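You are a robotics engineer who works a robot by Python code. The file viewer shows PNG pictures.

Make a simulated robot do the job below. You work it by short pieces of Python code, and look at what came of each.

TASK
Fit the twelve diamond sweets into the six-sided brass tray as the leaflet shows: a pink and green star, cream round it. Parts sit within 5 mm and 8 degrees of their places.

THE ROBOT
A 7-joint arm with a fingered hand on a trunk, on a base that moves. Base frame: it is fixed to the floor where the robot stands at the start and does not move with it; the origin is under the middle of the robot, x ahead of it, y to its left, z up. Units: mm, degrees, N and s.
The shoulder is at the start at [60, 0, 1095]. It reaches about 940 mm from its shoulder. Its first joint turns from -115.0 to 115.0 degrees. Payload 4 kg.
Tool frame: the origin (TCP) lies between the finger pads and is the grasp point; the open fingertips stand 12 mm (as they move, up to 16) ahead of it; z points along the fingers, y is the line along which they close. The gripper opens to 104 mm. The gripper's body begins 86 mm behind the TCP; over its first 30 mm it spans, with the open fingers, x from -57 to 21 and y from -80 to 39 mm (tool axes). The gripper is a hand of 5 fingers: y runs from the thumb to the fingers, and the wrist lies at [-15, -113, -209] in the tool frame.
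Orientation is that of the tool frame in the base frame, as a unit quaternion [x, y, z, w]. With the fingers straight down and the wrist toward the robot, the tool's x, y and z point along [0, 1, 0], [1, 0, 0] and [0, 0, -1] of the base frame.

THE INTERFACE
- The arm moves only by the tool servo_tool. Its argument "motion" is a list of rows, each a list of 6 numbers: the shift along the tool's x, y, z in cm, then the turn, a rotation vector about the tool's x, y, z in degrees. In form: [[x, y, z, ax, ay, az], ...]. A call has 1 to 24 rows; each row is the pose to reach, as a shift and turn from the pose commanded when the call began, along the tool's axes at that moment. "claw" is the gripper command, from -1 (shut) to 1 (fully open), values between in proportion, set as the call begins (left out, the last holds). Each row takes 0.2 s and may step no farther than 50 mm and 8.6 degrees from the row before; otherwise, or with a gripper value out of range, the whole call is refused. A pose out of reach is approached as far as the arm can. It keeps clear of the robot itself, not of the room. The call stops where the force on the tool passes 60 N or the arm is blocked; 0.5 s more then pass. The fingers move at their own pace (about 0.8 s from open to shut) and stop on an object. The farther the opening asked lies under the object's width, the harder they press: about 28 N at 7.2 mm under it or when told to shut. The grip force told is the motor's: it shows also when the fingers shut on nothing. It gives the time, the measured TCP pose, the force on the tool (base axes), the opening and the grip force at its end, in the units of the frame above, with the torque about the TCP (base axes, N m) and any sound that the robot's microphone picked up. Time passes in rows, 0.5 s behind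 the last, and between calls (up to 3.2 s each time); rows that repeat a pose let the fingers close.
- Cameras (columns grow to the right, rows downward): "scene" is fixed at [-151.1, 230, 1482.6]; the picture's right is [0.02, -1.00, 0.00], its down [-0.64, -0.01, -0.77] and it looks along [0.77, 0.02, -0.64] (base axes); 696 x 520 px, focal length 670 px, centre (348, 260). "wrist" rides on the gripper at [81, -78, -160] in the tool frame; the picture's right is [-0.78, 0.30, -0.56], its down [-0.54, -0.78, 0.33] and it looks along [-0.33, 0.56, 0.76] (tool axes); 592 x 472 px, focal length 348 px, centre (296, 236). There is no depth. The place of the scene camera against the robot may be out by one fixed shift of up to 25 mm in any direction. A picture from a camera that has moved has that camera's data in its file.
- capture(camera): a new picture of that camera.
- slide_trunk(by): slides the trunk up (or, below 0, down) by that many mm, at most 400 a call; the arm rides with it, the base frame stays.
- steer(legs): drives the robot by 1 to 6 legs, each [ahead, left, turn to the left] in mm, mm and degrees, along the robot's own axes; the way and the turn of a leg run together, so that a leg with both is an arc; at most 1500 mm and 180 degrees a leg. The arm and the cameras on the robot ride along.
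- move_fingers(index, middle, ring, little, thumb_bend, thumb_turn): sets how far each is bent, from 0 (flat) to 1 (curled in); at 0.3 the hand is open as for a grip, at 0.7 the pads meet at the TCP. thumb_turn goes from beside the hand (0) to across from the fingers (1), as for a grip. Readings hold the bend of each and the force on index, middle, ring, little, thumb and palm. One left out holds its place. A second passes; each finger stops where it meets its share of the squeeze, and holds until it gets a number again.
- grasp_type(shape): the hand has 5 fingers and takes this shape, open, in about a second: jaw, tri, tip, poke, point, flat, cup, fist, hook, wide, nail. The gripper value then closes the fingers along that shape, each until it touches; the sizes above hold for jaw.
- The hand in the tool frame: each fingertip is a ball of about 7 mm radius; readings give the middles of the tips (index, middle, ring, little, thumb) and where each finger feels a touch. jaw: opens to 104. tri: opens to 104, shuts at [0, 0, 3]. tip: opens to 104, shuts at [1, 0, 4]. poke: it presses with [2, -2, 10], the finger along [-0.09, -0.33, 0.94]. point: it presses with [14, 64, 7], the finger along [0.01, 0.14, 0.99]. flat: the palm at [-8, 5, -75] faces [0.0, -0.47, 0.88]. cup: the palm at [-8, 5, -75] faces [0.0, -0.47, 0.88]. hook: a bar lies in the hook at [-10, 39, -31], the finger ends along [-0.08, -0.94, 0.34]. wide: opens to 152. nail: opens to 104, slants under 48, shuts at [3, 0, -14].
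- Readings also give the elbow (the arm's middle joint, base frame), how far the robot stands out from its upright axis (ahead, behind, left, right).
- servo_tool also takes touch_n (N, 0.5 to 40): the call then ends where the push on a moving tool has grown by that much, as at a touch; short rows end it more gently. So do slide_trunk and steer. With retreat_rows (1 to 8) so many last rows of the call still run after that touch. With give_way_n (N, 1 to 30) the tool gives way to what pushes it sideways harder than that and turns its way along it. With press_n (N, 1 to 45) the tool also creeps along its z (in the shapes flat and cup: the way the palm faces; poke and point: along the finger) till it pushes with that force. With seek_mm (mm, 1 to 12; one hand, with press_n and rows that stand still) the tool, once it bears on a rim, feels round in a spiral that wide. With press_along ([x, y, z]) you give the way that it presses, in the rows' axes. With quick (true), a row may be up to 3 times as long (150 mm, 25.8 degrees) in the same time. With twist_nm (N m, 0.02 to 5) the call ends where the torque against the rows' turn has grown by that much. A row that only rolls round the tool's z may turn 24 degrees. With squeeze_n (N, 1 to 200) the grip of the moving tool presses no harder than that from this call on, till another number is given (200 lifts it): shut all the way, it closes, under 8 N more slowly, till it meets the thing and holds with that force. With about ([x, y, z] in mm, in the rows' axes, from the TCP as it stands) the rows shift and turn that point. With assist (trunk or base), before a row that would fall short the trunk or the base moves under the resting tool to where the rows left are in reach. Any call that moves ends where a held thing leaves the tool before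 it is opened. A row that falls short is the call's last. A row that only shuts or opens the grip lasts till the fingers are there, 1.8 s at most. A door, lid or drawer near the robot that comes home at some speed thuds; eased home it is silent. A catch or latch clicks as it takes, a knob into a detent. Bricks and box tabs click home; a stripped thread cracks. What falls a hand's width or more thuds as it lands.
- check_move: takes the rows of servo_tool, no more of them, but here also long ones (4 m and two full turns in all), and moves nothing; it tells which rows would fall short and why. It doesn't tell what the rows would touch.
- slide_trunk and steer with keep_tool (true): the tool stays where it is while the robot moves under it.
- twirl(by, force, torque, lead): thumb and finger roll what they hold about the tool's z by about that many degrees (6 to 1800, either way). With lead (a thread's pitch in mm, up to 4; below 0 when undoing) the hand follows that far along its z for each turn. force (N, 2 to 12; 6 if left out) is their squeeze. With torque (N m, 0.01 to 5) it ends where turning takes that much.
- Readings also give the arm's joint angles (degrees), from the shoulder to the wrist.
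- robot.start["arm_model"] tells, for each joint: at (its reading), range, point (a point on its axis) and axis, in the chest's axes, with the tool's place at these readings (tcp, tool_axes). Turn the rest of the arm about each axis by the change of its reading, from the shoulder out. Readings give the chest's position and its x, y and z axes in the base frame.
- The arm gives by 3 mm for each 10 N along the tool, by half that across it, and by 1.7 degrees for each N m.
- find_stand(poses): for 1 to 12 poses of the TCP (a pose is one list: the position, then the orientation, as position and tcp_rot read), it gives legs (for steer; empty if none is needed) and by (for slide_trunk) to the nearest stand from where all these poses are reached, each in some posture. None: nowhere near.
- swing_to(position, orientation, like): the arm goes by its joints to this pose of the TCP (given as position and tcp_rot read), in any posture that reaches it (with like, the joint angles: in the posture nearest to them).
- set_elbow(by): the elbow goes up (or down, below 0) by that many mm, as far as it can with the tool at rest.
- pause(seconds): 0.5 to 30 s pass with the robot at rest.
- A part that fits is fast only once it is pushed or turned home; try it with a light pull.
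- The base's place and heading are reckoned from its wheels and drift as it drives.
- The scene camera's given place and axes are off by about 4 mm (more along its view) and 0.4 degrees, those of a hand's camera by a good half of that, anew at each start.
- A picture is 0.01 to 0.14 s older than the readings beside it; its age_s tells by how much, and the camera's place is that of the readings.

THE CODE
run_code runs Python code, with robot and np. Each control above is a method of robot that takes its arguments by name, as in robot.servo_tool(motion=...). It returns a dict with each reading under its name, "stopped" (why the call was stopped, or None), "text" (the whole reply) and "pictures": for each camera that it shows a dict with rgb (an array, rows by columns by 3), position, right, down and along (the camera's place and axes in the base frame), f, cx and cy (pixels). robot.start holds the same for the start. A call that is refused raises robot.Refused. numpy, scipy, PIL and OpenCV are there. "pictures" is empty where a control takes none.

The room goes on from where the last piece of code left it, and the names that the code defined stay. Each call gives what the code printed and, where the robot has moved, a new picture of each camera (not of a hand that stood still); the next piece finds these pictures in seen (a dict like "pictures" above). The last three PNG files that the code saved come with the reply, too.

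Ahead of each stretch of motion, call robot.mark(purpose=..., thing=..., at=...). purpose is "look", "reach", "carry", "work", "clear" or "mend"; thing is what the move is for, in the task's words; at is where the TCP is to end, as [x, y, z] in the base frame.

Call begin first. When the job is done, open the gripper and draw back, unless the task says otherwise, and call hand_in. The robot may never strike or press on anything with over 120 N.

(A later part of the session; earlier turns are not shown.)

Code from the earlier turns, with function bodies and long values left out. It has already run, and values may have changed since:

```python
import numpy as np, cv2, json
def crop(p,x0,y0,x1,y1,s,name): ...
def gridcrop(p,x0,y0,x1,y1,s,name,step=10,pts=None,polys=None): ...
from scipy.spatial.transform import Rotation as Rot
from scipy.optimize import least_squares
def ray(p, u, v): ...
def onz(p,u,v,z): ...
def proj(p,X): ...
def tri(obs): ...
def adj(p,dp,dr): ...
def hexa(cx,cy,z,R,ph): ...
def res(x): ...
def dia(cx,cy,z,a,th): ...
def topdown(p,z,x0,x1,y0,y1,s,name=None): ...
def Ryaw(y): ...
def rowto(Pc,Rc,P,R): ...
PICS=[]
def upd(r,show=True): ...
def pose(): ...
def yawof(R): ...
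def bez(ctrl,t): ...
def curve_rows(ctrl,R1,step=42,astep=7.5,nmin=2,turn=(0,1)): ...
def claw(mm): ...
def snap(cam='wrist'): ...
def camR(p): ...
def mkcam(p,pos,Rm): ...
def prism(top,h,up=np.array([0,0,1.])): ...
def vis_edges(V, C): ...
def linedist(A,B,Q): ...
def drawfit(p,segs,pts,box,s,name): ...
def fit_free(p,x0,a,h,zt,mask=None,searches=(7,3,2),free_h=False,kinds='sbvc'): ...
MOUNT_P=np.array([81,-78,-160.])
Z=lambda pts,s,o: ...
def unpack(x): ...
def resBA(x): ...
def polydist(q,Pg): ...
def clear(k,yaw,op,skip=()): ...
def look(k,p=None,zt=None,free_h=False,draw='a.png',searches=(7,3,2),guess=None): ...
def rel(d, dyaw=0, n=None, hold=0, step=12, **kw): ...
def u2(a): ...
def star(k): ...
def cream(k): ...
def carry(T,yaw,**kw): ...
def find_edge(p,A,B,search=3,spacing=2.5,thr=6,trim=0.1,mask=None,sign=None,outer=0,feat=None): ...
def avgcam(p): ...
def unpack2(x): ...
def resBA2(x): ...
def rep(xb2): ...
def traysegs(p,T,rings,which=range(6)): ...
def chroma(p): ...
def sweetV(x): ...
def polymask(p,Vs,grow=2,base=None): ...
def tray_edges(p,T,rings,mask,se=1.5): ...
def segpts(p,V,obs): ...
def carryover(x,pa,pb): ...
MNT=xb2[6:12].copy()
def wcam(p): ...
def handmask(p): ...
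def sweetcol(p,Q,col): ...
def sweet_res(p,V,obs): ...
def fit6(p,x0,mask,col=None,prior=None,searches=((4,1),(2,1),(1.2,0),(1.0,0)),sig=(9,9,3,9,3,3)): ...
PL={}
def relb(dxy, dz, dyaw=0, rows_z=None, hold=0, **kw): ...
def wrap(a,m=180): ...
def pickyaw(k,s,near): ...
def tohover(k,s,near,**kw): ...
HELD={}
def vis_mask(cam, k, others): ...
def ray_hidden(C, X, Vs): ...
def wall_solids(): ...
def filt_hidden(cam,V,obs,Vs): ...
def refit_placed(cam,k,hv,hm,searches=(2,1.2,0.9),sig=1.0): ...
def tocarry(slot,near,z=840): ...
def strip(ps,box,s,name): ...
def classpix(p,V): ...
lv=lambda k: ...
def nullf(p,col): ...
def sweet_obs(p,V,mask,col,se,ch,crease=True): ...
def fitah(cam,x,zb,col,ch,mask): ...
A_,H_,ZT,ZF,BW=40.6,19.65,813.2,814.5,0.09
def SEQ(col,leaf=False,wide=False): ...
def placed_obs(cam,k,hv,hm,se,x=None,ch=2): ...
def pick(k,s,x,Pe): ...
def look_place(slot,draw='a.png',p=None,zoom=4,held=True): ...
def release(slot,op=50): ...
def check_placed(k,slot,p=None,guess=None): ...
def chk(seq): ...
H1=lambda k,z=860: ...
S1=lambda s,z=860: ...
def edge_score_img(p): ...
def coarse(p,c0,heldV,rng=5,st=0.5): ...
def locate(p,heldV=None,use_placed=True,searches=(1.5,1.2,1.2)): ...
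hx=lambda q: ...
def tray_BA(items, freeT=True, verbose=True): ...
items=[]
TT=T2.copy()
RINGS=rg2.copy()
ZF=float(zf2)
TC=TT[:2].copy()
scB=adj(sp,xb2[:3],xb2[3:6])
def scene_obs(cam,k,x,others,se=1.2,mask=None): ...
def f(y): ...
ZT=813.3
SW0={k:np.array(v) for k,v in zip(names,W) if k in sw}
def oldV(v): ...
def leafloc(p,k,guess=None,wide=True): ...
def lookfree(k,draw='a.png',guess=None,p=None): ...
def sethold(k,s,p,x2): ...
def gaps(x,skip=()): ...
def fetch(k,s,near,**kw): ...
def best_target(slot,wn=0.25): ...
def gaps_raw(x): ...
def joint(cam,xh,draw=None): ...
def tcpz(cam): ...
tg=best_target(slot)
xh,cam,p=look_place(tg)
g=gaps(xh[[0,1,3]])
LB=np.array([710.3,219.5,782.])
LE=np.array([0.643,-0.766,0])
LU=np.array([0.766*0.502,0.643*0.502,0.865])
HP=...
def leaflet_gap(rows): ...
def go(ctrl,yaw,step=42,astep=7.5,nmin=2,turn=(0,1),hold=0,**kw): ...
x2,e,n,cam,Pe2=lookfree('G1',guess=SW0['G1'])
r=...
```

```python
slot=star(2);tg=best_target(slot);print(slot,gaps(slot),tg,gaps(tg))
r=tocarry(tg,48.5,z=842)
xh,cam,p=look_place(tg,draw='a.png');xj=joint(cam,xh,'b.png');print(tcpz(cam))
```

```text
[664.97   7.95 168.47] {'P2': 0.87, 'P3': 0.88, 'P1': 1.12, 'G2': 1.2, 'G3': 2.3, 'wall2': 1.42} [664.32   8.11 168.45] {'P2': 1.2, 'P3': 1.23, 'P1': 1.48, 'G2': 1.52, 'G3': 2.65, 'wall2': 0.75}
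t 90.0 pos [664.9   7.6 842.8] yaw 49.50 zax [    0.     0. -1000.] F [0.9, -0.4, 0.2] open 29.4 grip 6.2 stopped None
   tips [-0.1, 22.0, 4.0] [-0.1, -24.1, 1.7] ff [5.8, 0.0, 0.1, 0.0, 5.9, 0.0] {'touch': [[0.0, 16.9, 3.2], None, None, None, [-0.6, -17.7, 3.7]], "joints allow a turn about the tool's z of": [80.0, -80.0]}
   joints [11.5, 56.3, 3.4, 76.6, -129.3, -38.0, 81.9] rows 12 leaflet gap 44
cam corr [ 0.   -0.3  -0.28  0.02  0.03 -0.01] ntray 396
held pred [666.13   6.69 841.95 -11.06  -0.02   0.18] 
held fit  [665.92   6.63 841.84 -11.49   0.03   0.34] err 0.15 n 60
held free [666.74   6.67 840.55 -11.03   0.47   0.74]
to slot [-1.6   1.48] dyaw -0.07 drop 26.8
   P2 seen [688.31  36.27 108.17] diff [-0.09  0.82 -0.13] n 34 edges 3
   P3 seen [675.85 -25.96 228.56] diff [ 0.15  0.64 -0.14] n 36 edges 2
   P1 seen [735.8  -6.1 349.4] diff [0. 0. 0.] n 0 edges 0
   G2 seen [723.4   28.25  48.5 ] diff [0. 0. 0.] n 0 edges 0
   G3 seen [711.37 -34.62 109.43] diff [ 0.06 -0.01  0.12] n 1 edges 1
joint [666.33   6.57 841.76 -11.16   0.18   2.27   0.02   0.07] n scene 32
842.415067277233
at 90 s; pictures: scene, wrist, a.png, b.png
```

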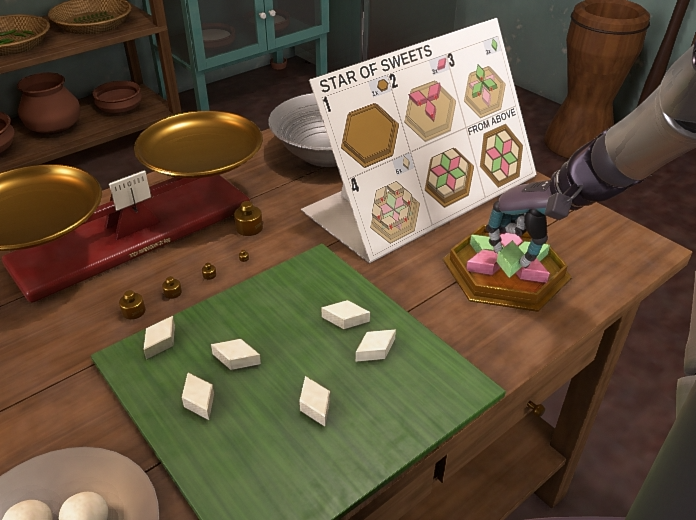

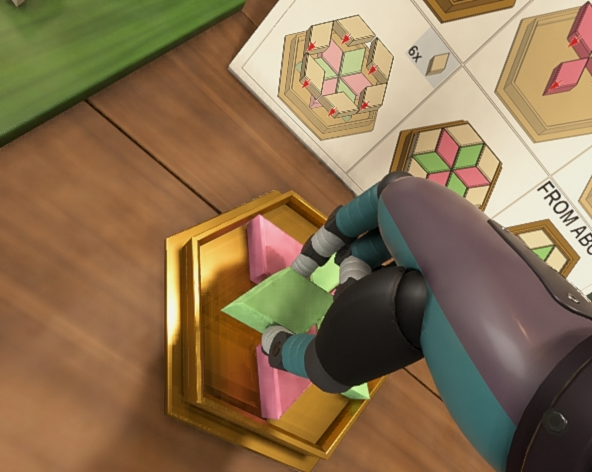

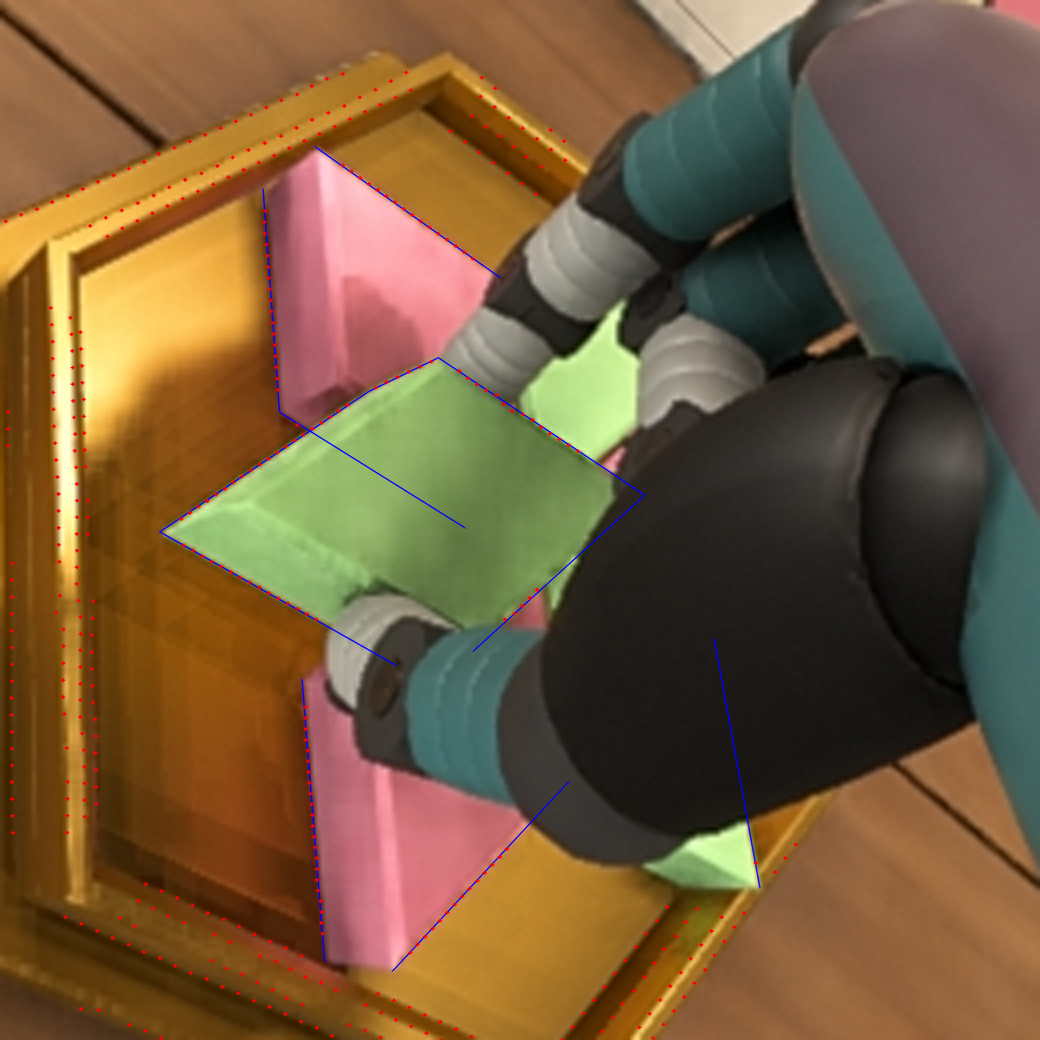

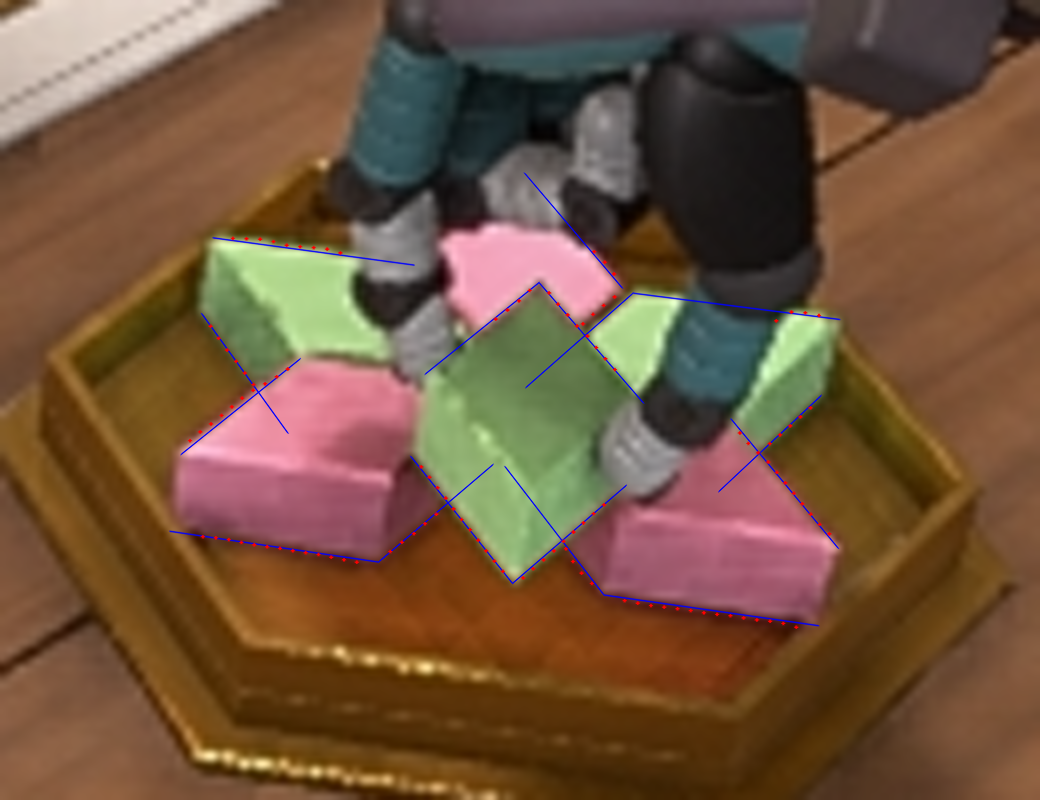

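```python
def locate(p,heldV=None,use_placed=True,searches=(1.8,1.4,1.2),wp=1.6):
    c0=wcam(p);hm=handmask(p);cr=coarse(p,c0,heldV);d=np.r_[cr[0,1:],0,0,0];cam=adj(c0,d[:3],d[3:])
    for se in searches:
        hv=[] if heldV is None else [heldV(cam)]
        m=polymask(cam,hv+[sweetV(v) for v in PL.values()],3,hm)
        te=tray_edges(cam,TT,RINGS,m,se);so={}
        if use_placed:
            for k in (PL if use_placed is True else use_placed): so[k]=placed_obs(cam,k,hv,hm,se+0.3)
        HX=[hexa(TT[0],TT[1],rg[1],rg[0],TT[2]) for rg in RINGS]
        rob=lambda o:np.sign(o)*np.sqrt(2*0.16*(np.sqrt(1+o*o/0.16)-1))
        def f(y):
            q=adj(c0,y[:3],y[3:]);o=[]
            for (k,i),Q in te.items():
                uv=proj(q,HX[k][[i,(i+1)%6]]);o.append(rob(linedist(uv[0],uv[1],Q))*(0.7 if k in(2,3,5) else 0.4))
            for k,obs in so.items(): o.append(rob(sweet_res(q,sweetV(PL[k]),obs))*wp)
            return np.r_[np.concatenate(o),y[:3]/2.0,y[3:]/0.1]
        r=least_squares(f,d);d=r.x;cam=adj(c0,d[:3],d[3:])
    return cam,d,te,so
def look_place(slot,draw='a.png',p=None,zoom=4,use_placed=True):
    p=p or snap();hx=lambda q:carryover(HELD['x'],HELD['cam'],q);col=HELD['k'][0]
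    cam,d,te,so=locate(p,lambda q:sweetV(hx(q)),use_placed=use_placed);hm=handmask(p);g=hx(cam)
    x=g.copy();solids=[sweetV(v) for v in PL.values()]+wall_solids()
    for se,ch in SEQ(col):
        obs=filt_hidden(cam,sweetV(x),sweet_obs(cam,sweetV(x),hm,col,se,ch),solids)
        r=least_squares(lambda y:np.r_[sweet_res(cam,sweetV(y),obs),(y-g)/np.array((1,1,0.15,2,0.4,0.4))*0.5],x,loss='soft_l1',f_scale=0.3);x=r.x
    e=np.median(np.abs(r.fun));s_,p_=segpts(cam,sweetV(x),obs)
    print('cam corr',d,'ntray',sum(len(Q) for Q in te.values()));print('held pred',g,'\nheld fit ',x,'err %.2f n %d'%(e,len(p_)))
    print('to target',slot[:2]-x[:2],'dyaw %.2f'%wrap(slot[2]-x[3]),'drop %.1f'%(x[2]-ZF),'tcp z %.1f'%tcpz(cam))
    for k in PL:
        y,ob=refit_placed(cam,k,[sweetV(x)],hm);a,b=segpts(cam,sweetV(y),ob);s_+=a;p_+=b
        if len(b)>8: print('  ',k,'diff',(y-PL[k])[[0,1,3]],'n',len(b),'edges',len(ob))
    cc=proj(cam,np.r_[TC,810])[0]
    drawfit(cam,s_,p_+[q for Q in te.values() for q in Q],(min(cc[0]-130,200),min(cc[1]-130,230),max(cc[0]+130,345),max(cc[1]+130,365)),zoom,draw)
    return x,cam,p
xh,cam,p=look_place(tg,p=PICS[-1]);xj=joint(cam,xh);est=0.5*(xh+xj)
aim=tg[:2]+0.4*u2(48.5)
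r=relb(aim-est[:2]-[0.5,0],828.6-tcpz(cam),wrap(tg[2]-est[3]),[0.2,0.4,0.6,0.8,0.92,1],touch_n=1.5,hold=2)
xh,cam,p=look_place(tg);xj=joint(cam,xh,'b.png');print(gaps(xh[[0,1,3]]),gaps(xj[[0,1,3]]))
```

```text
cam corr [ 0.16 -0.99 -0.82  0.06  0.    0.01] ntray 377
held pred [666.38   6.17 841.49 -11.03   0.02   0.15] 
held fit  [666.36   6.13 841.03 -11.38   0.1    0.29] err 0.12 n 60
to target [-2.04  1.97] dyaw -0.17 drop 26.0 tcp z 841.9
   P2 diff [-0.09  0.19 -0.09] n 33 edges 2
   P3 diff [ 0.2   0.29 -0.14] n 36 edges 2
joint [666.7    6.12 841.18 -11.12   0.07   2.35  -0.06  -0.05] n scene 32
t 92.0 pos [662.3  10.1 828.4] yaw 48.78 zax [    0.     0. -1000.] F [-0.3, -0.3, 0.7] open 29.1 grip 6.5 stopped stopped in row 8: the force on the tool changed by as much as was asked; the commanded pose now lies on the row's line, as far along as the tool got
   tips [-0.1, 22.0, 4.0] [-0.1, -24.1, 1.7] ff [6.8, 0.0, 0.1, 0.0, 6.2, 0.1] {'mean force': [0.34, 0.63, 3.14], 'touch': [[0.2, 16.6, 5.5], None, None, None, [0.6, -18.4, 3.0]], "joints allow a turn about the tool's z of": [60.0, -80.0], 'stopped in row 8': "the force on the tool changed by as much as was asked; the commanded pose now lies on the row's line, as far along as the tool got"}
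cam corr [-0.02 -1.36  0.2   0.03  0.01  0.05] ntray 374
held pred [663.72   9.69 827.95 -11.53   0.1    0.13] 
held fit  [663.46   9.41 827.92 -11.97   0.61   0.32] err 0.14 n 60
to target [ 0.86 -1.3 ] dyaw 0.42 drop 12.9 tcp z 828.3
   P2 diff [-0.11  0.46 -0.23] n 27 edges 2
   P3 diff [ 0.22  0.38 -0.24] n 29 edges 2
joint [663.8    9.39 827.7  -11.71   0.77   1.58  -0.17   0.06] n scene 32
{'P2': 0.83, 'P3': 2.51, 'P1': 2.77, 'G2': 2.24, 'G3': 3.93, 'wall2': -0.35} {'P2': 0.66, 'P3': 2.53, 'P1': 2.78, 'G2': 1.9, 'G3': 3.95, 'wall2': -0.01}
at 92 s; pictures: scene, wrist, a.png, b.png
```

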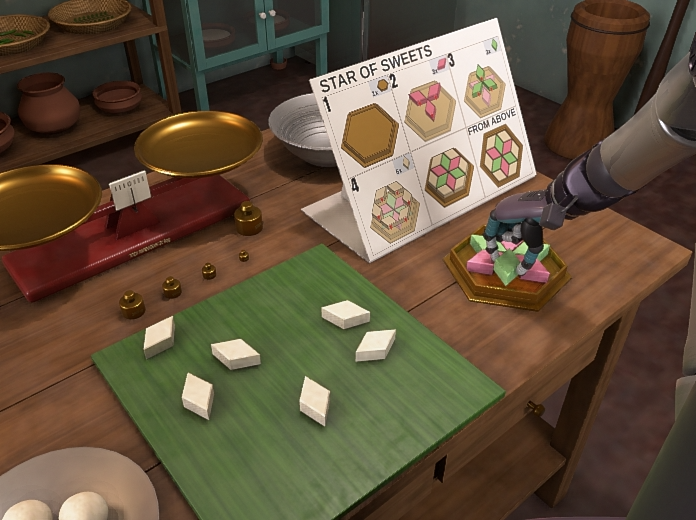

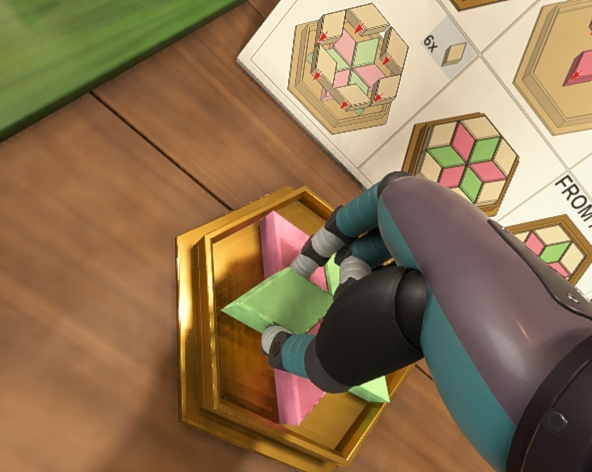

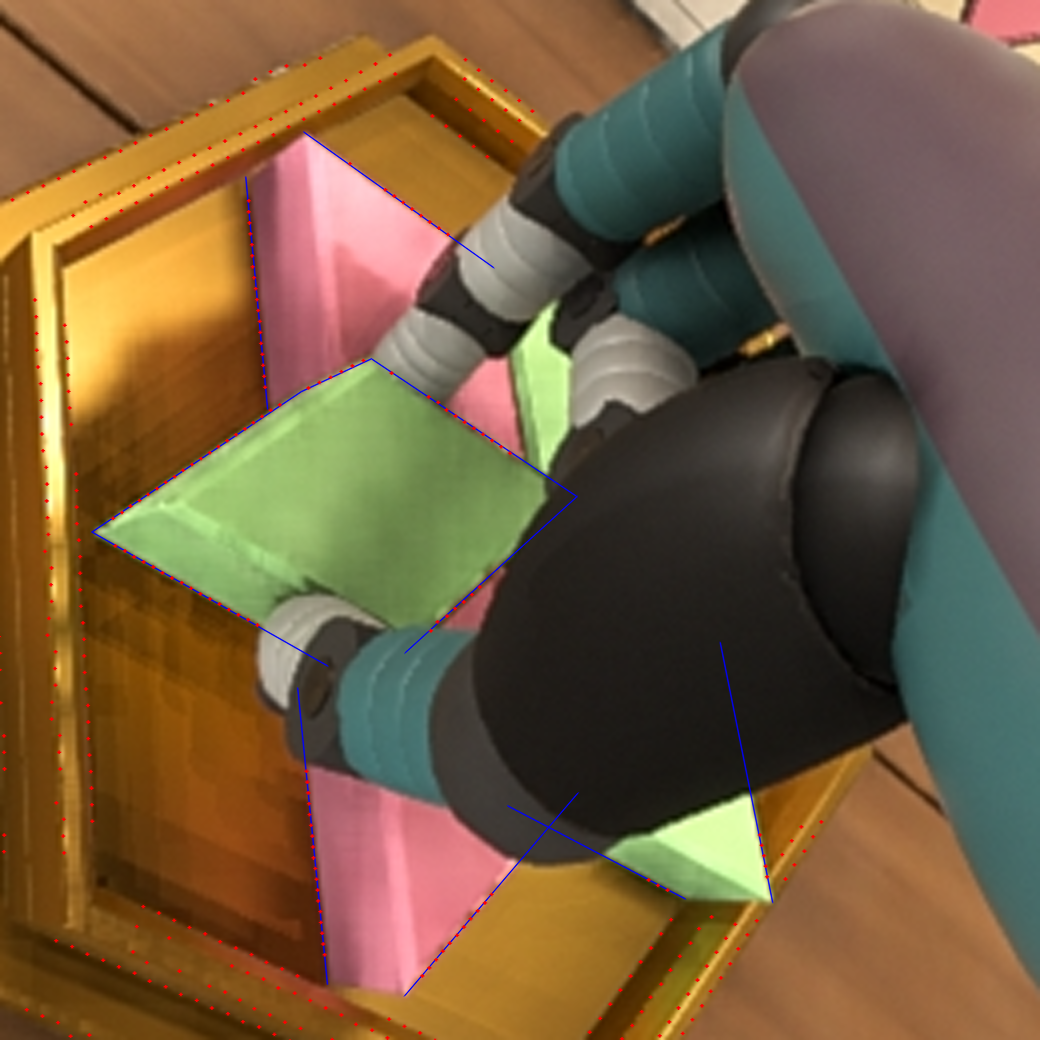

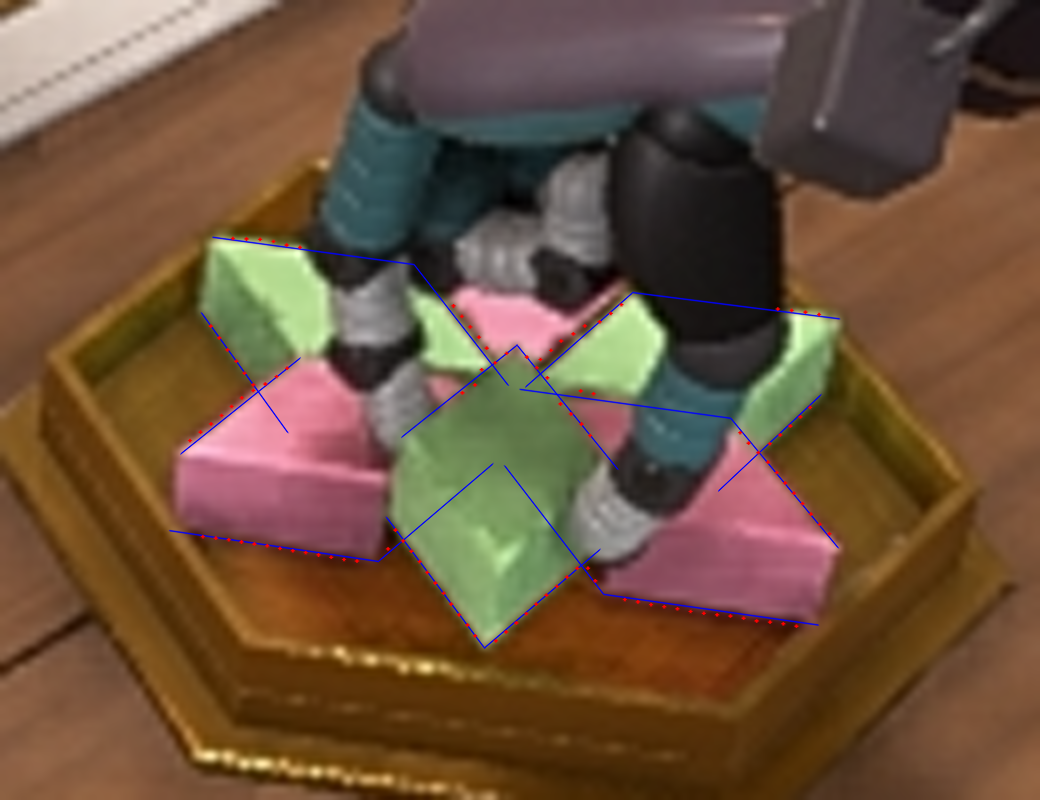

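```python
r=relb([0.7,-0.6],1.2,0.3,[1],hold=2)
xh,cam,p=look_place(tg);g=gaps(xh[[0,1,3]]);print(g)
if min(g.values())>0.2 and r['mean force'][2]<0.4:
    cam=release(xh[[0,1,3]],op=44);print(gaps(PL['G1'][[0,1,3]],skip=['G1']))
```

```text
t 92.7 pos [662.8   9.9 829. ] yaw 49.40 zax [   -2.     1. -1000.] F [-0.3, -0.9, -0.5] open 29.1 grip 5.8 stopped None
   tips [-0.1, 22.0, 4.0] [-0.1, -24.1, 1.7] ff [6.2, 0.0, 0.1, 0.0, 6.1, 0.1] {'mean force': [-0.08, 0.34, -0.61], 'touch': [[-0.2, 16.5, 4.2], None, None, None, [-0.5, -17.7, 3.1]], "joints allow a turn about the tool's z of": [60.0, -80.0]}
cam corr [ 0.32 -1.12  0.05  0.03 -0.01  0.05] ntray 360
held pred [664.67   9.07 828.73 -11.12   0.03   0.19] 
held fit  [664.55   9.02 828.37 -11.47   0.09   0.41] err 0.12 n 56
to target [-0.23 -0.91] dyaw -0.08 drop 13.4 tcp z 829.0
   P2 diff [-0.07  0.29 -0.  ] n 30 edges 2
   P3 diff [0.19 0.43 0.02] n 30 edges 2
{'P2': 0.32, 'P3': 2.06, 'P1': 2.31, 'G2': 1.09, 'G3': 3.49, 'wall2': 0.79}
t 94.1 pos [662.8   9.8 829.2] yaw 49.40 zax [   -2.     1. -1000.] F [-1.0, -0.7, 0.0] open 42.9 grip 0.0 stopped None
   tips [0.2, 29.7, 3.8] [0.8, -30.0, 3.3] ff [0.0, 0.0, 0.0, 0.0, 0.0, 0.0] {'mean force': [-0.03, 0.22, -0.27], "joints allow a turn about the tool's z of": [60.0, -80.0]}
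cam corr [ 0.01 -0.36  0.6  -0.01 -0.01 -0.01]
   P2 seen [688.34  36.43 108.06] diff [-0.06  0.98 -0.24] n 31 edges 2 err 0.07
   P3 seen [675.85 -25.87 228.39] diff [ 0.15  0.73 -0.31] n 25 edges 2 err 0.07
   P1 seen [735.8  -6.1 349.4] diff [0. 0. 0.] n 0 edges 0 err 0.00
   G2 seen [723.4   28.25  48.5 ] diff [0. 0. 0.] n 0 edges 0 err 0.00
   G3 seen [711.42 -34.81 109.15] diff [ 0.12 -0.2  -0.17] n 7 edges 2 err 0.07
   G1 seen [663.99   9.71 -11.52] diff [-0.55  0.69 -0.05] n 56 edges 3 err 0.09
{'P2': 0.2, 'P3': 2.86, 'P1': 3.11, 'G2': 1.77, 'wall2': 0.11}
at 94 s; pictures: scene, wrist, a.png, b.png
```

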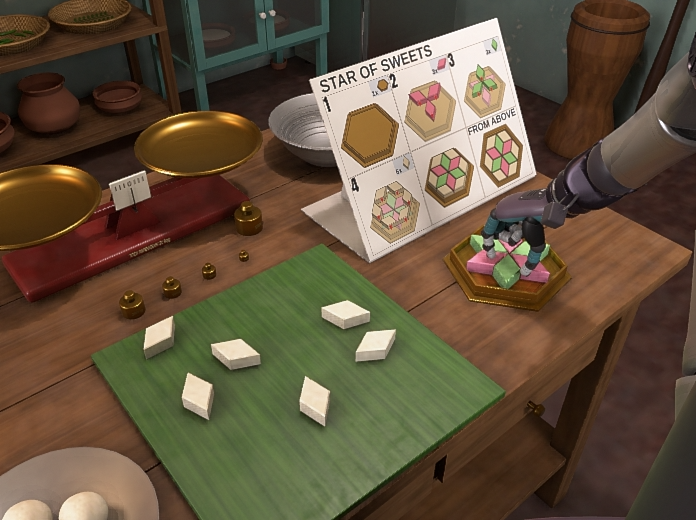

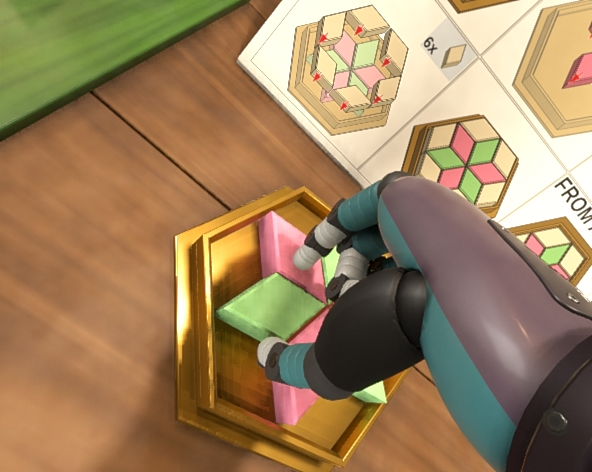

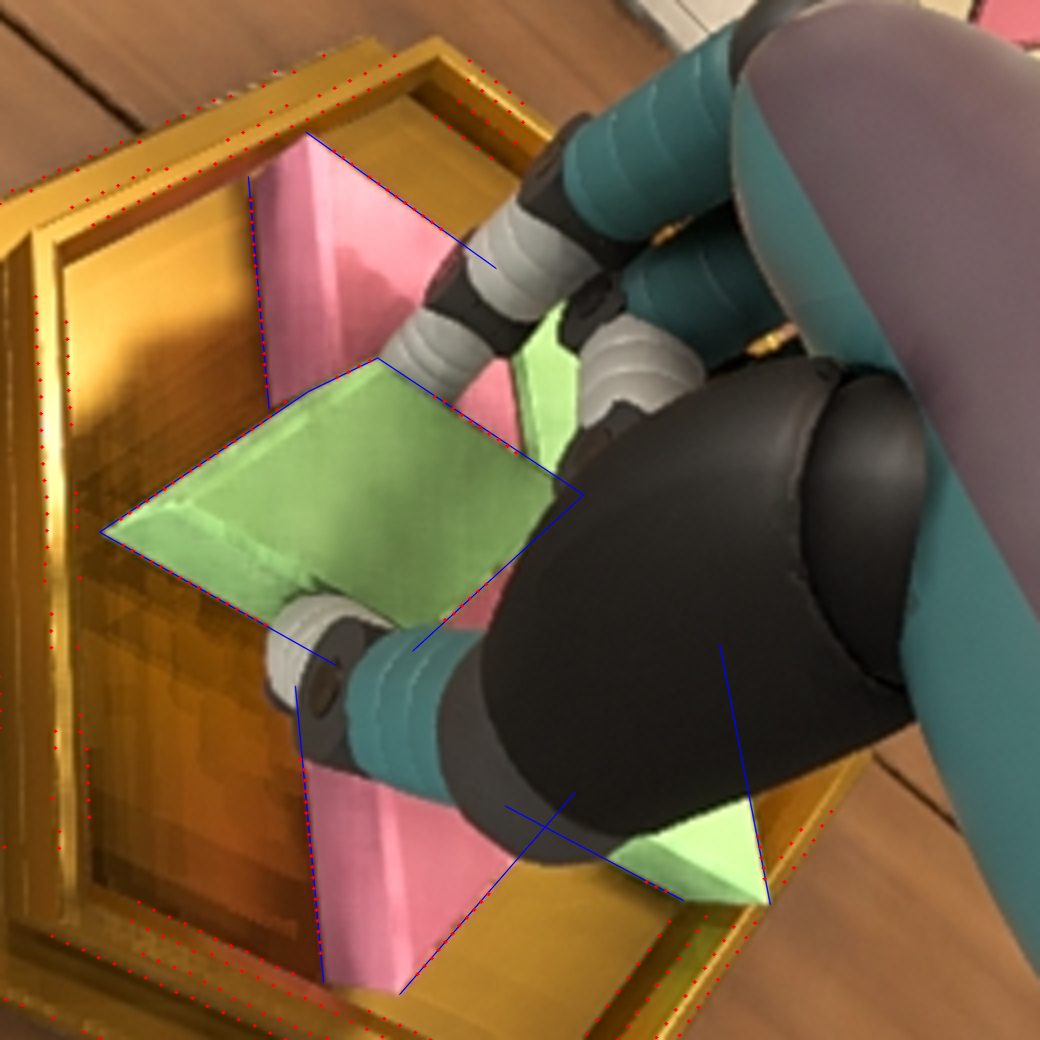

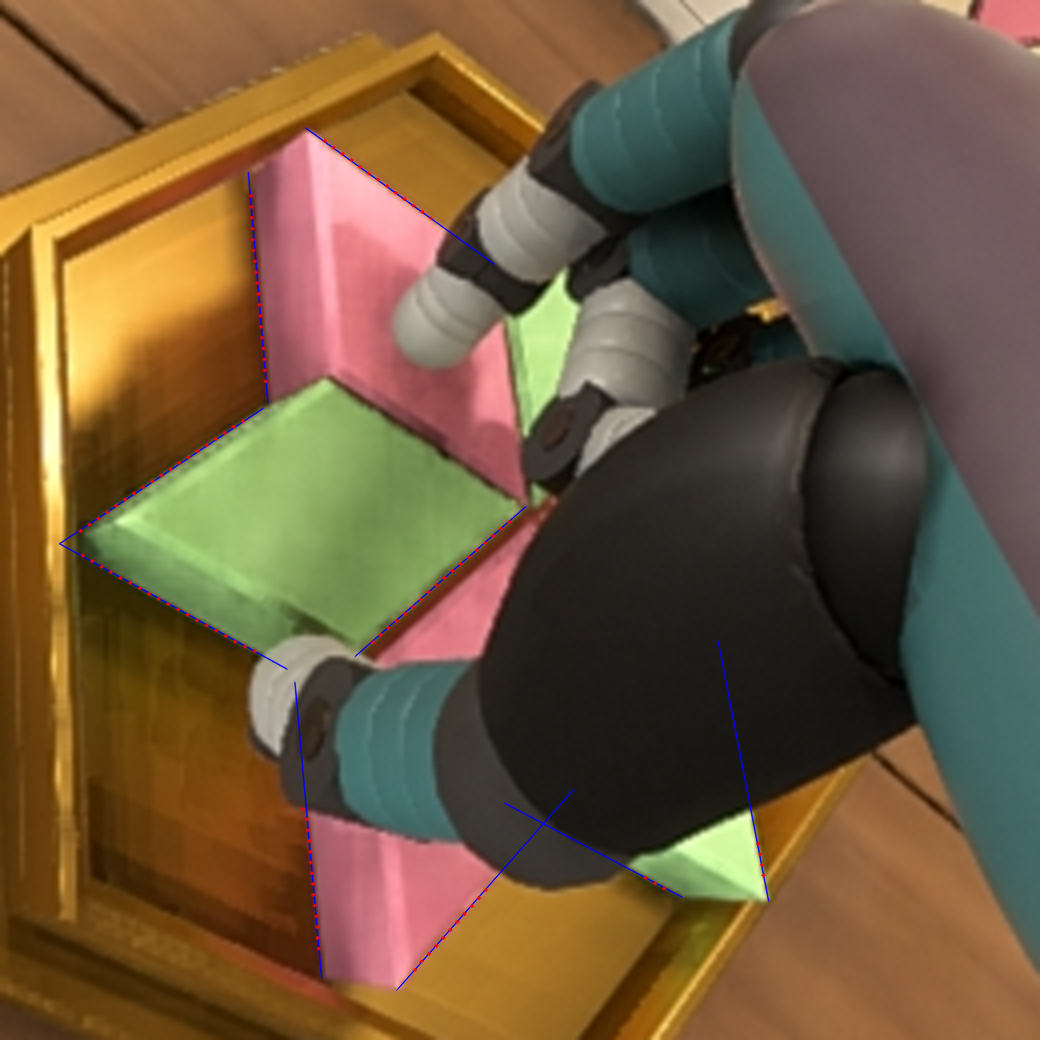

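```python
PL['G1'][[0,1,3]]=[664.1,9.1,168.5];GZ=0.0
print([onz(scB,35,205,z) for z in(880,920)],[onz(scB,u,v,783) for u,v in[(132,312),(172,293),(208,275)]])
x3=fetch('C3',1,40)
```

```text
[array([720.3 , 745.17, 880.  ]), array([664.05, 711.29, 920.  ])] [array([585.36, 575.85, 783.  ]), array([628.53, 525.65, 783.  ]), array([672.01, 478.01, 783.  ])]
C3 yaw 39.5 clear [(np.float64(100.1), 'C4'), (np.float64(48.5), 'C4')]
t 98.6 pos [518.3 513.  839.4] yaw 39.18 zax [   -3.    -5. -1000.] F [-0.3, 0.8, 0.8] open 49.3 grip 0.1 stopped None
   tips [0.2, 31.8, 4.3] [-0.8, -33.1, 2.2] ff [0.0, 0.0, 0.0, 0.0, 0.0, 0.0] {"joints allow a turn about the tool's z of": [10.0, -90.0]}
   joints [-66.4, 64.4, -32.5, 69.8, -125.6, -20.2, 154.1] rows 17 leaflet gap 80
C3 fit [516.22 513.44 -20.47] err 0.09 n 95 moved [ 0.05 -0.27  0.04] cam [-0.    0.   -0.07] sd 0.60 ['C3'] TCP [519.11 513.01 839.17] in tool [ 2.22 -1.83 25.87]
descent [ -2.16   0.64 -25.87] dyaw 0.3
t 100.1 pos [516.7 513.6 811.5] yaw 39.43 zax [   -4.    -5. -1000.] F [-0.7, 0.0, -0.1] open 49.3 grip 0.1 stopped None
   tips [0.2, 31.8, 4.3] [-0.8, -33.1, 2.2] ff [0.1, 0.0, 0.0, 0.1, 0.0, 0.1] {"joints allow a turn about the tool's z of": [10.0, -90.0]}
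C3 fit [514.69 514.82 -20.9 ] err 0.10 n 65 moved [-1.48  1.11 -0.39] cam [ 0.02 -0.01  0.24] sd 0.71 ['C3'] TCP [516.91 514.16 811.63] in tool [ 1.92 -1.31 -1.67]
t 101.7 pos [516.7 513.5 811.2] yaw 39.33 zax [   -3.    -5. -1000.] F [1.3, -0.3, 0.6] open 31.4 grip 6.4 stopped None
   tips [0.2, 21.0, 3.9] [-0.5, -25.0, 2.8] ff [5.5, 0.0, 0.0, 0.0, 5.6, 0.0] {'mean force': [-0.11, 0.01, 0.14], 'touch': [[0.5, 16.0, 4.1], None, None, None, [0.0, -19.2, 2.9]], "joints allow a turn about the tool's z of": [10.0, -90.0]}
C3 fit [515.88 515.14 -21.17] err 0.17 n 59 moved [-0.29  1.43 -0.66] cam [-0.01 -0.    0.63] sd 0.73 ['C3'] TCP [517.07 513.9  811.87] in tool [ 1.71 -0.15 -1.43]
   rel yaw -0.49
at 102 s; pictures: scene, wrist, a.png
```

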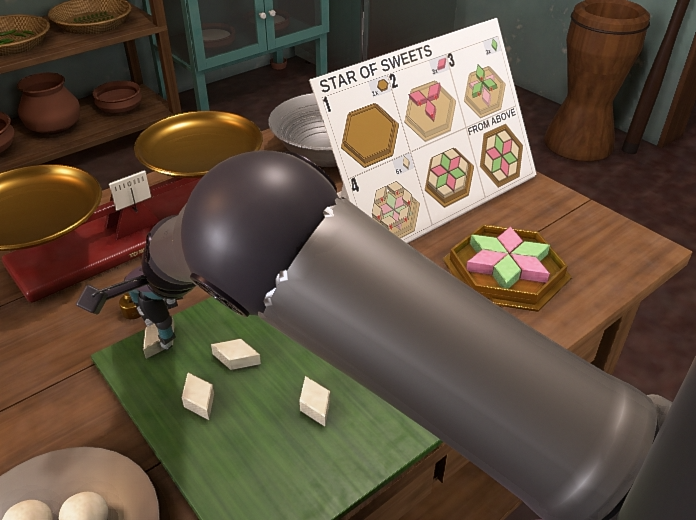

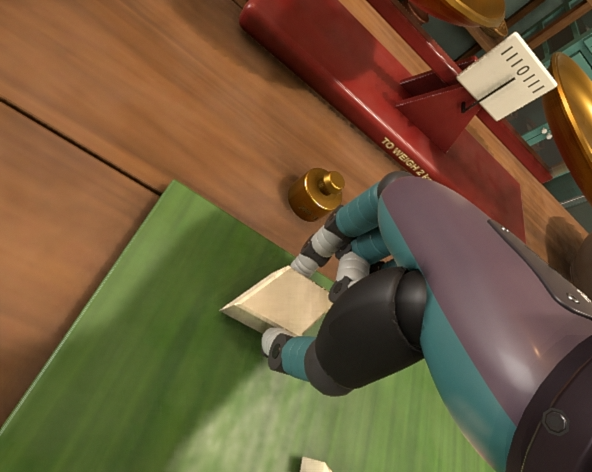

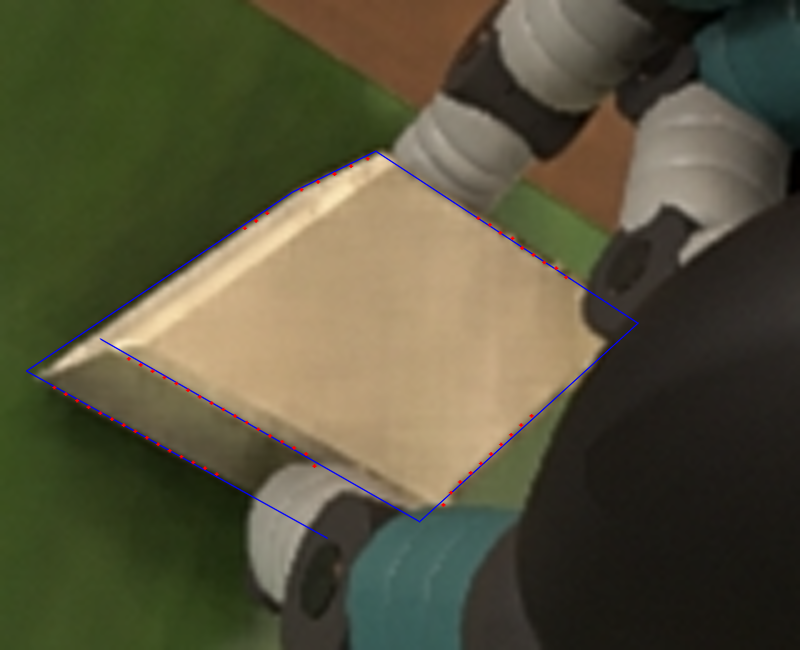

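```python
sp=snap('scene');crop(sp,440,200,580,315,8,'a.png')
for i,q in enumerate(PICS):
    if i>20: print(i,q['P'],round(yawof(q['R']),1),q['tips'][0][1].round(1))
for k in range(6):
    s=cream(k);t=best_target(s);print(k,s,t-s,gaps(t))
```

```text
21 [736.2 -11.6 813.2] -70.9 20.5
22 [735.6  -8.8 814.4] -71.8 20.5
23 [735.7  -9.2 814.5] -71.8 31.6
24 [415.7 174.6 838.1] -29.3 31.6
25 [417.7 171.4 814.2] -29.3 31.6
26 [417.5 171.1 813.9] -29.3 21.0
27 [726.5  28.3 839.8] -10.9 21.0
28 [725.7  28.3 830.6] -10.2 19.3
29 [725.6  28.2 829.2] -11.4 21.1
30 [725.1  28.3 828. ] -11.4 29.5
31 [326.4 375.8 836.3] -13.8 32.2
32 [326.1 374.2 810.3] -13.2 32.2
33 [325.9 374.1 810.3] -13.2 20.3
34 [709.9 -32.6 841.8] 48.7 20.3
35 [712.8 -32.6 828.8] 47.9 20.3
36 [712.5 -33.6 828.6] 49.0 20.3
37 [712.6 -33.5 828.7] 49.0 28.9
38 [636.7 330.4 838. ] 83.5 32.0
39 [636.4 329.  814.4] 83.3 32.0
40 [635.8 332.2 814.5] 83.3 32.0
41 [635.8 332.4 814.4] 83.3 22.0
42 [664.9   7.6 842.8] 49.5 22.0
43 [662.3  10.1 828.4] 48.8 22.0
44 [662.8   9.9 829. ] 49.4 22.0
45 [662.8   9.8 829.2] 49.4 29.7
46 [518.3 513.  839.4] 39.2 31.8
47 [516.7 513.6 811.5] 39.4 31.8
48 [516.7 513.5 811.2] 39.3 21.0
0 [760.59  20.66 108.47] [-0.88  0.62  0.25] {'P1': 0.83, 'G2': 1.7, 'wall0': 0.85, 'wall5': 1.63}
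1 [713.32  62.53 168.47] [0. 0. 0.] {'P2': 1.55, 'G2': 0.53, 'wall0': 0.78, 'wall1': 0.78}
2 [653.42  42.53 228.47] [-0.05  0.08  0.  ] {'P2': 0.56, 'G1': 0.02, 'wall1': 0.68, 'wall2': 0.71}
3 [640.8  -19.35 288.47] [0. 0. 0.] {'P3': 0.45, 'G1': 1.57, 'wall2': 0.78, 'wall3': 0.78}
4 [688.07 -61.22 348.47] [-0.17  0.02 -0.  ] {'P3': 1.39, 'G3': 0.11, 'wall3': 0.68, 'wall4': 0.85}
5 [747.97 -41.21 408.47] [-0.36  0.45  0.04] {'P1': 1.3, 'G3': 1.23, 'wall4': 1.29, 'wall5': 1.21}
at 102 s; pictures: a.png
```

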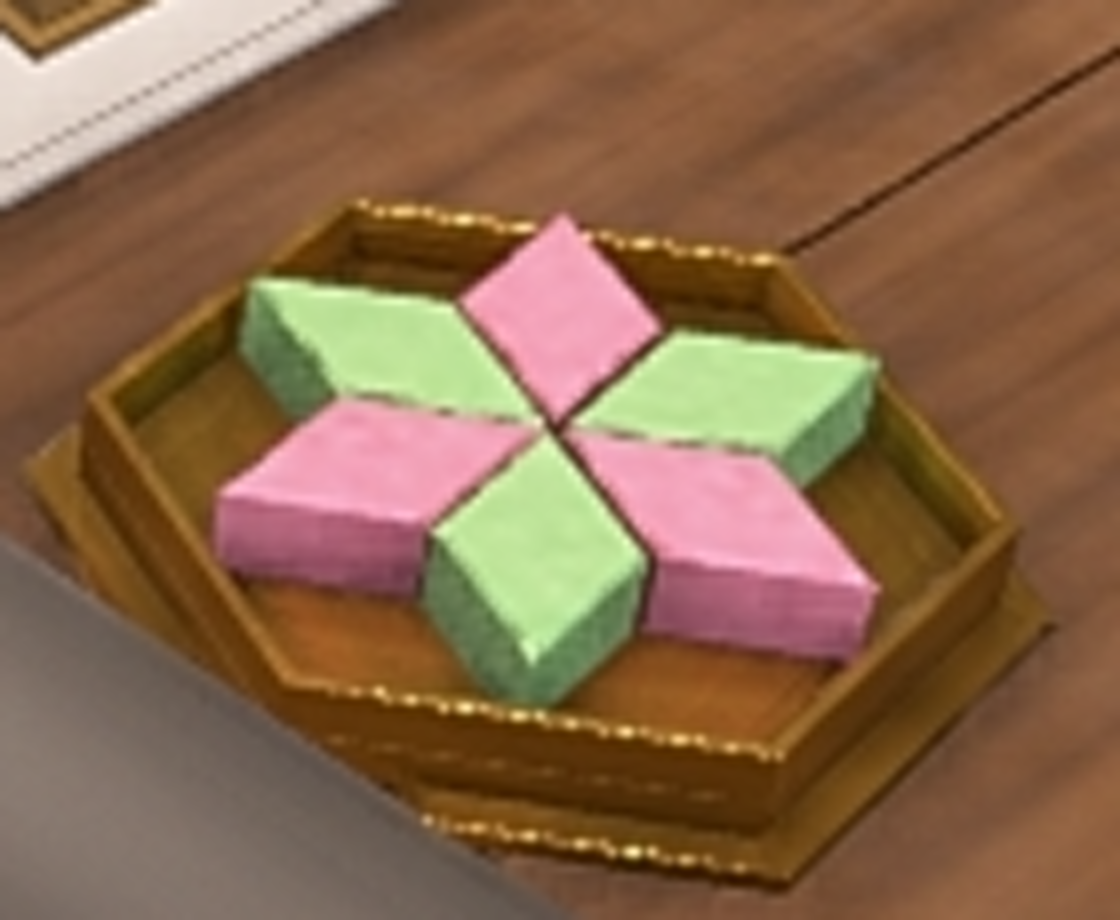

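```python
from scipy.optimize import minimize
def best_target(slot,wn=0.1):
    f=lambda y:np.sum(np.maximum(2.5-np.array(gaps_raw(y)),0)**2)+np.sum(((y-slot)*[wn,wn,0.4])**2)
    return min((minimize(f,slot+d,method='Nelder-Mead',options=dict(initial_simplex=slot+d+np.vstack([np.zeros(3),np.eye(3)*0.6]),xatol=0.02,fatol=1e-3)) for d in(np.zeros(3),np.array([-.4,-.4,-.3]))),key=lambda r:r.fun).x
PLall=dict(PL);items2=[]
def blob(p,s):  # nominal held sweet, only as a mask
    return lambda q:prism(dia(*(q['position']+p['R']@(np.array([0.5,-1,-0.5])-MOUNT_P-MNT[:3])),A_+3,yawof(p['R'])-60*s),H_+1)
for i,vis,s in[(9,['P2'],0),(16,['P2','P3'],0),(23,['P2','P3','P1'],0),(27,['P2','P3','P1'],-1),(30,['P2','P3','P1','G2'],0),(34,['P2','P3','P1','G2'],-1),(37,['P2','P3','P1','G2','G3'],0),(42,['P2','P3','P1','G2','G3'],1),(45,list(PLall),0)]:
    PL.clear();PL.update({k:PLall[k] for k in vis});hv=blob(PICS[i],s) if s else None
    cm=locate(PICS[i],hv,use_placed=True)[0];items2.append((PICS[i],cm,None if hv is None else hv(cm),vis))
PL.clear();PL.update(PLall)
T2,rg2,zf2,W2,cams2=tray_BA(items2+items[-3:])
```

```text
T [700.37   1.11  78.46] zf 815.59 cost 112.0
[[ 90.77 101.68  90.88  84.2   87.17  84.12]
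 [806.12 785.08 785.73 794.7  806.01 802.61]]
{'G1': array([663.92,   9.86, 168.8 ]), 'G2': array([722.78,  28.45,  48.44]), 'G3': array([710.73, -34.04, 109.32]), 'P1': array([735.26,  -5.74, 349.26]), 'P2': array([688.07,  35.96, 108.08]), 'P3': array([675.59, -25.76, 228.46])}
[[-0.29 -0.42  0.06  0.01  0.   -0.  ]
 [-0.75  0.63 -0.   -0.    0.1  -0.01]
 [-0.12  0.75  0.58  0.07  0.01  0.04]
 [-0.02 -0.38  0.48  0.1   0.01 -0.02]
 [-0.34  0.22  0.42  0.12  0.07  0.06]
 [-0.29  0.27 -0.62 -0.04 -0.12 -0.13]
 [-0.37  0.19 -1.09  0.02 -0.12 -0.11]
 [ 0.22 -0.36 -0.73  0.07  0.    0.03]
 [ 0.29 -0.38  0.08 -0.01 -0.04  0.05]
 [ 0.78  0.47 -0.3   0.05 -0.01  0.05]
 [ 0.43 -0.49  0.42 -0.03 -0.06  0.01]
 [ 0.46 -0.51 -0.23  0.05 -0.03  0.02]]
at 102 s; pictures: none, as the robot has not moved
```

```python
sh=T2[:2]-TT[:2];dz=zf2-ZF
RINGS=0.5*(RINGS+rg2-[0,dz])
for k,v in W2.items(): PL[k]=np.array([v[0]-sh[0],v[1]-sh[1],ZF,v[2],0,0])
for k in range(6):
    s=cream(k);t=best_target(s);print(k,s,t-s,gaps(t))
x=HELD['x'];cm=HELD['cam'];x[:3]+=(x[:3]-cm['position'])*(-0.5)/(x[2]-cm['position'][2])
slot=cream(1);tg=best_target(slot)
r=tocarry(tg,48.5,z=841)
xh,cam,p=look_place(tg,draw='a.png');xj=joint(cam,xh,'b.png')
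```

```text
0 [760.59  20.66 108.47] [-1.06  0.66  0.  ] {'P1': 0.9, 'G2': 1.85, 'wall0': 0.89, 'wall5': 1.85}
1 [713.32  62.53 168.47] [-0.38 -0.15 -0.  ] {'P2': 1.04, 'G2': 0.68, 'wall0': 1.04, 'wall1': 0.69}
2 [653.42  42.53 228.47] [-0.01  0.55 -0.  ] {'P2': 0.56, 'G1': 0.16, 'wall1': 0.15, 'wall2': 0.56}
3 [640.8  -19.35 288.47] [ 0.11  0.61 -0.  ] {'P3': 0.64, 'G1': 1.21, 'wall2': 0.66, 'wall3': 1.2}
4 [688.07 -61.22 348.47] [-0.92  0.32  0.  ] {'P3': 1.29, 'G3': 0.3, 'wall3': 0.3, 'wall4': 1.27}
5 [747.97 -41.21 408.47] [-0.52  0.45  0.  ] {'P1': 1.24, 'G3': 1.32, 'wall4': 1.27, 'wall5': 1.27}
t 105.5 pos [716.   62.6 838.5] yaw 49.14 zax [    6.     4. -1000.] F [-1.0, -0.6, -0.5] open 31.2 grip 5.9 stopped None
   tips [0.2, 21.0, 3.9] [-0.9, -23.4, 3.0] ff [5.6, 0.0, 0.0, 0.0, 5.7, 0.0] {'touch': [[-0.5, 16.5, 3.7], None, None, None, [-1.4, -19.6, 2.8]], "joints allow a turn about the tool's z of": [70.0, -50.0]}
   joints [-1.1, 62.7, -8.4, 64.4, -121.5, -42.6, 88.3] rows 16 leaflet gap 41
cam corr [ 0.21 -1.15 -0.48  0.01 -0.04 -0.08] ntray 235
held pred [715.33  62.42 839.58 -11.48   0.52  -0.42] 
held fit  [716.35  61.56 839.61  -8.98   0.56  -0.41] err 0.05 n 58
to target [-3.41  0.83] dyaw -2.55 drop 24.6 tcp z 838.7
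   P2 diff [-0.14  0.06 -0.83] n 45 edges 3
   P1 diff [ 0.28  0.18 -1.09] n 21 edges 2
   G2 diff [-0.01  0.04  0.13] n 11 edges 1
   G3 diff [-0.02 -0.06 -0.66] n 21 edges 2
   G1 diff [0.09 0.02 0.27] n 54 edges 3
joint [716.33  61.68 839.93  -9.14   0.03   0.12  -0.56   0.37] n scene 28
at 106 s; pictures: scene, wrist, a.png, b.png
```

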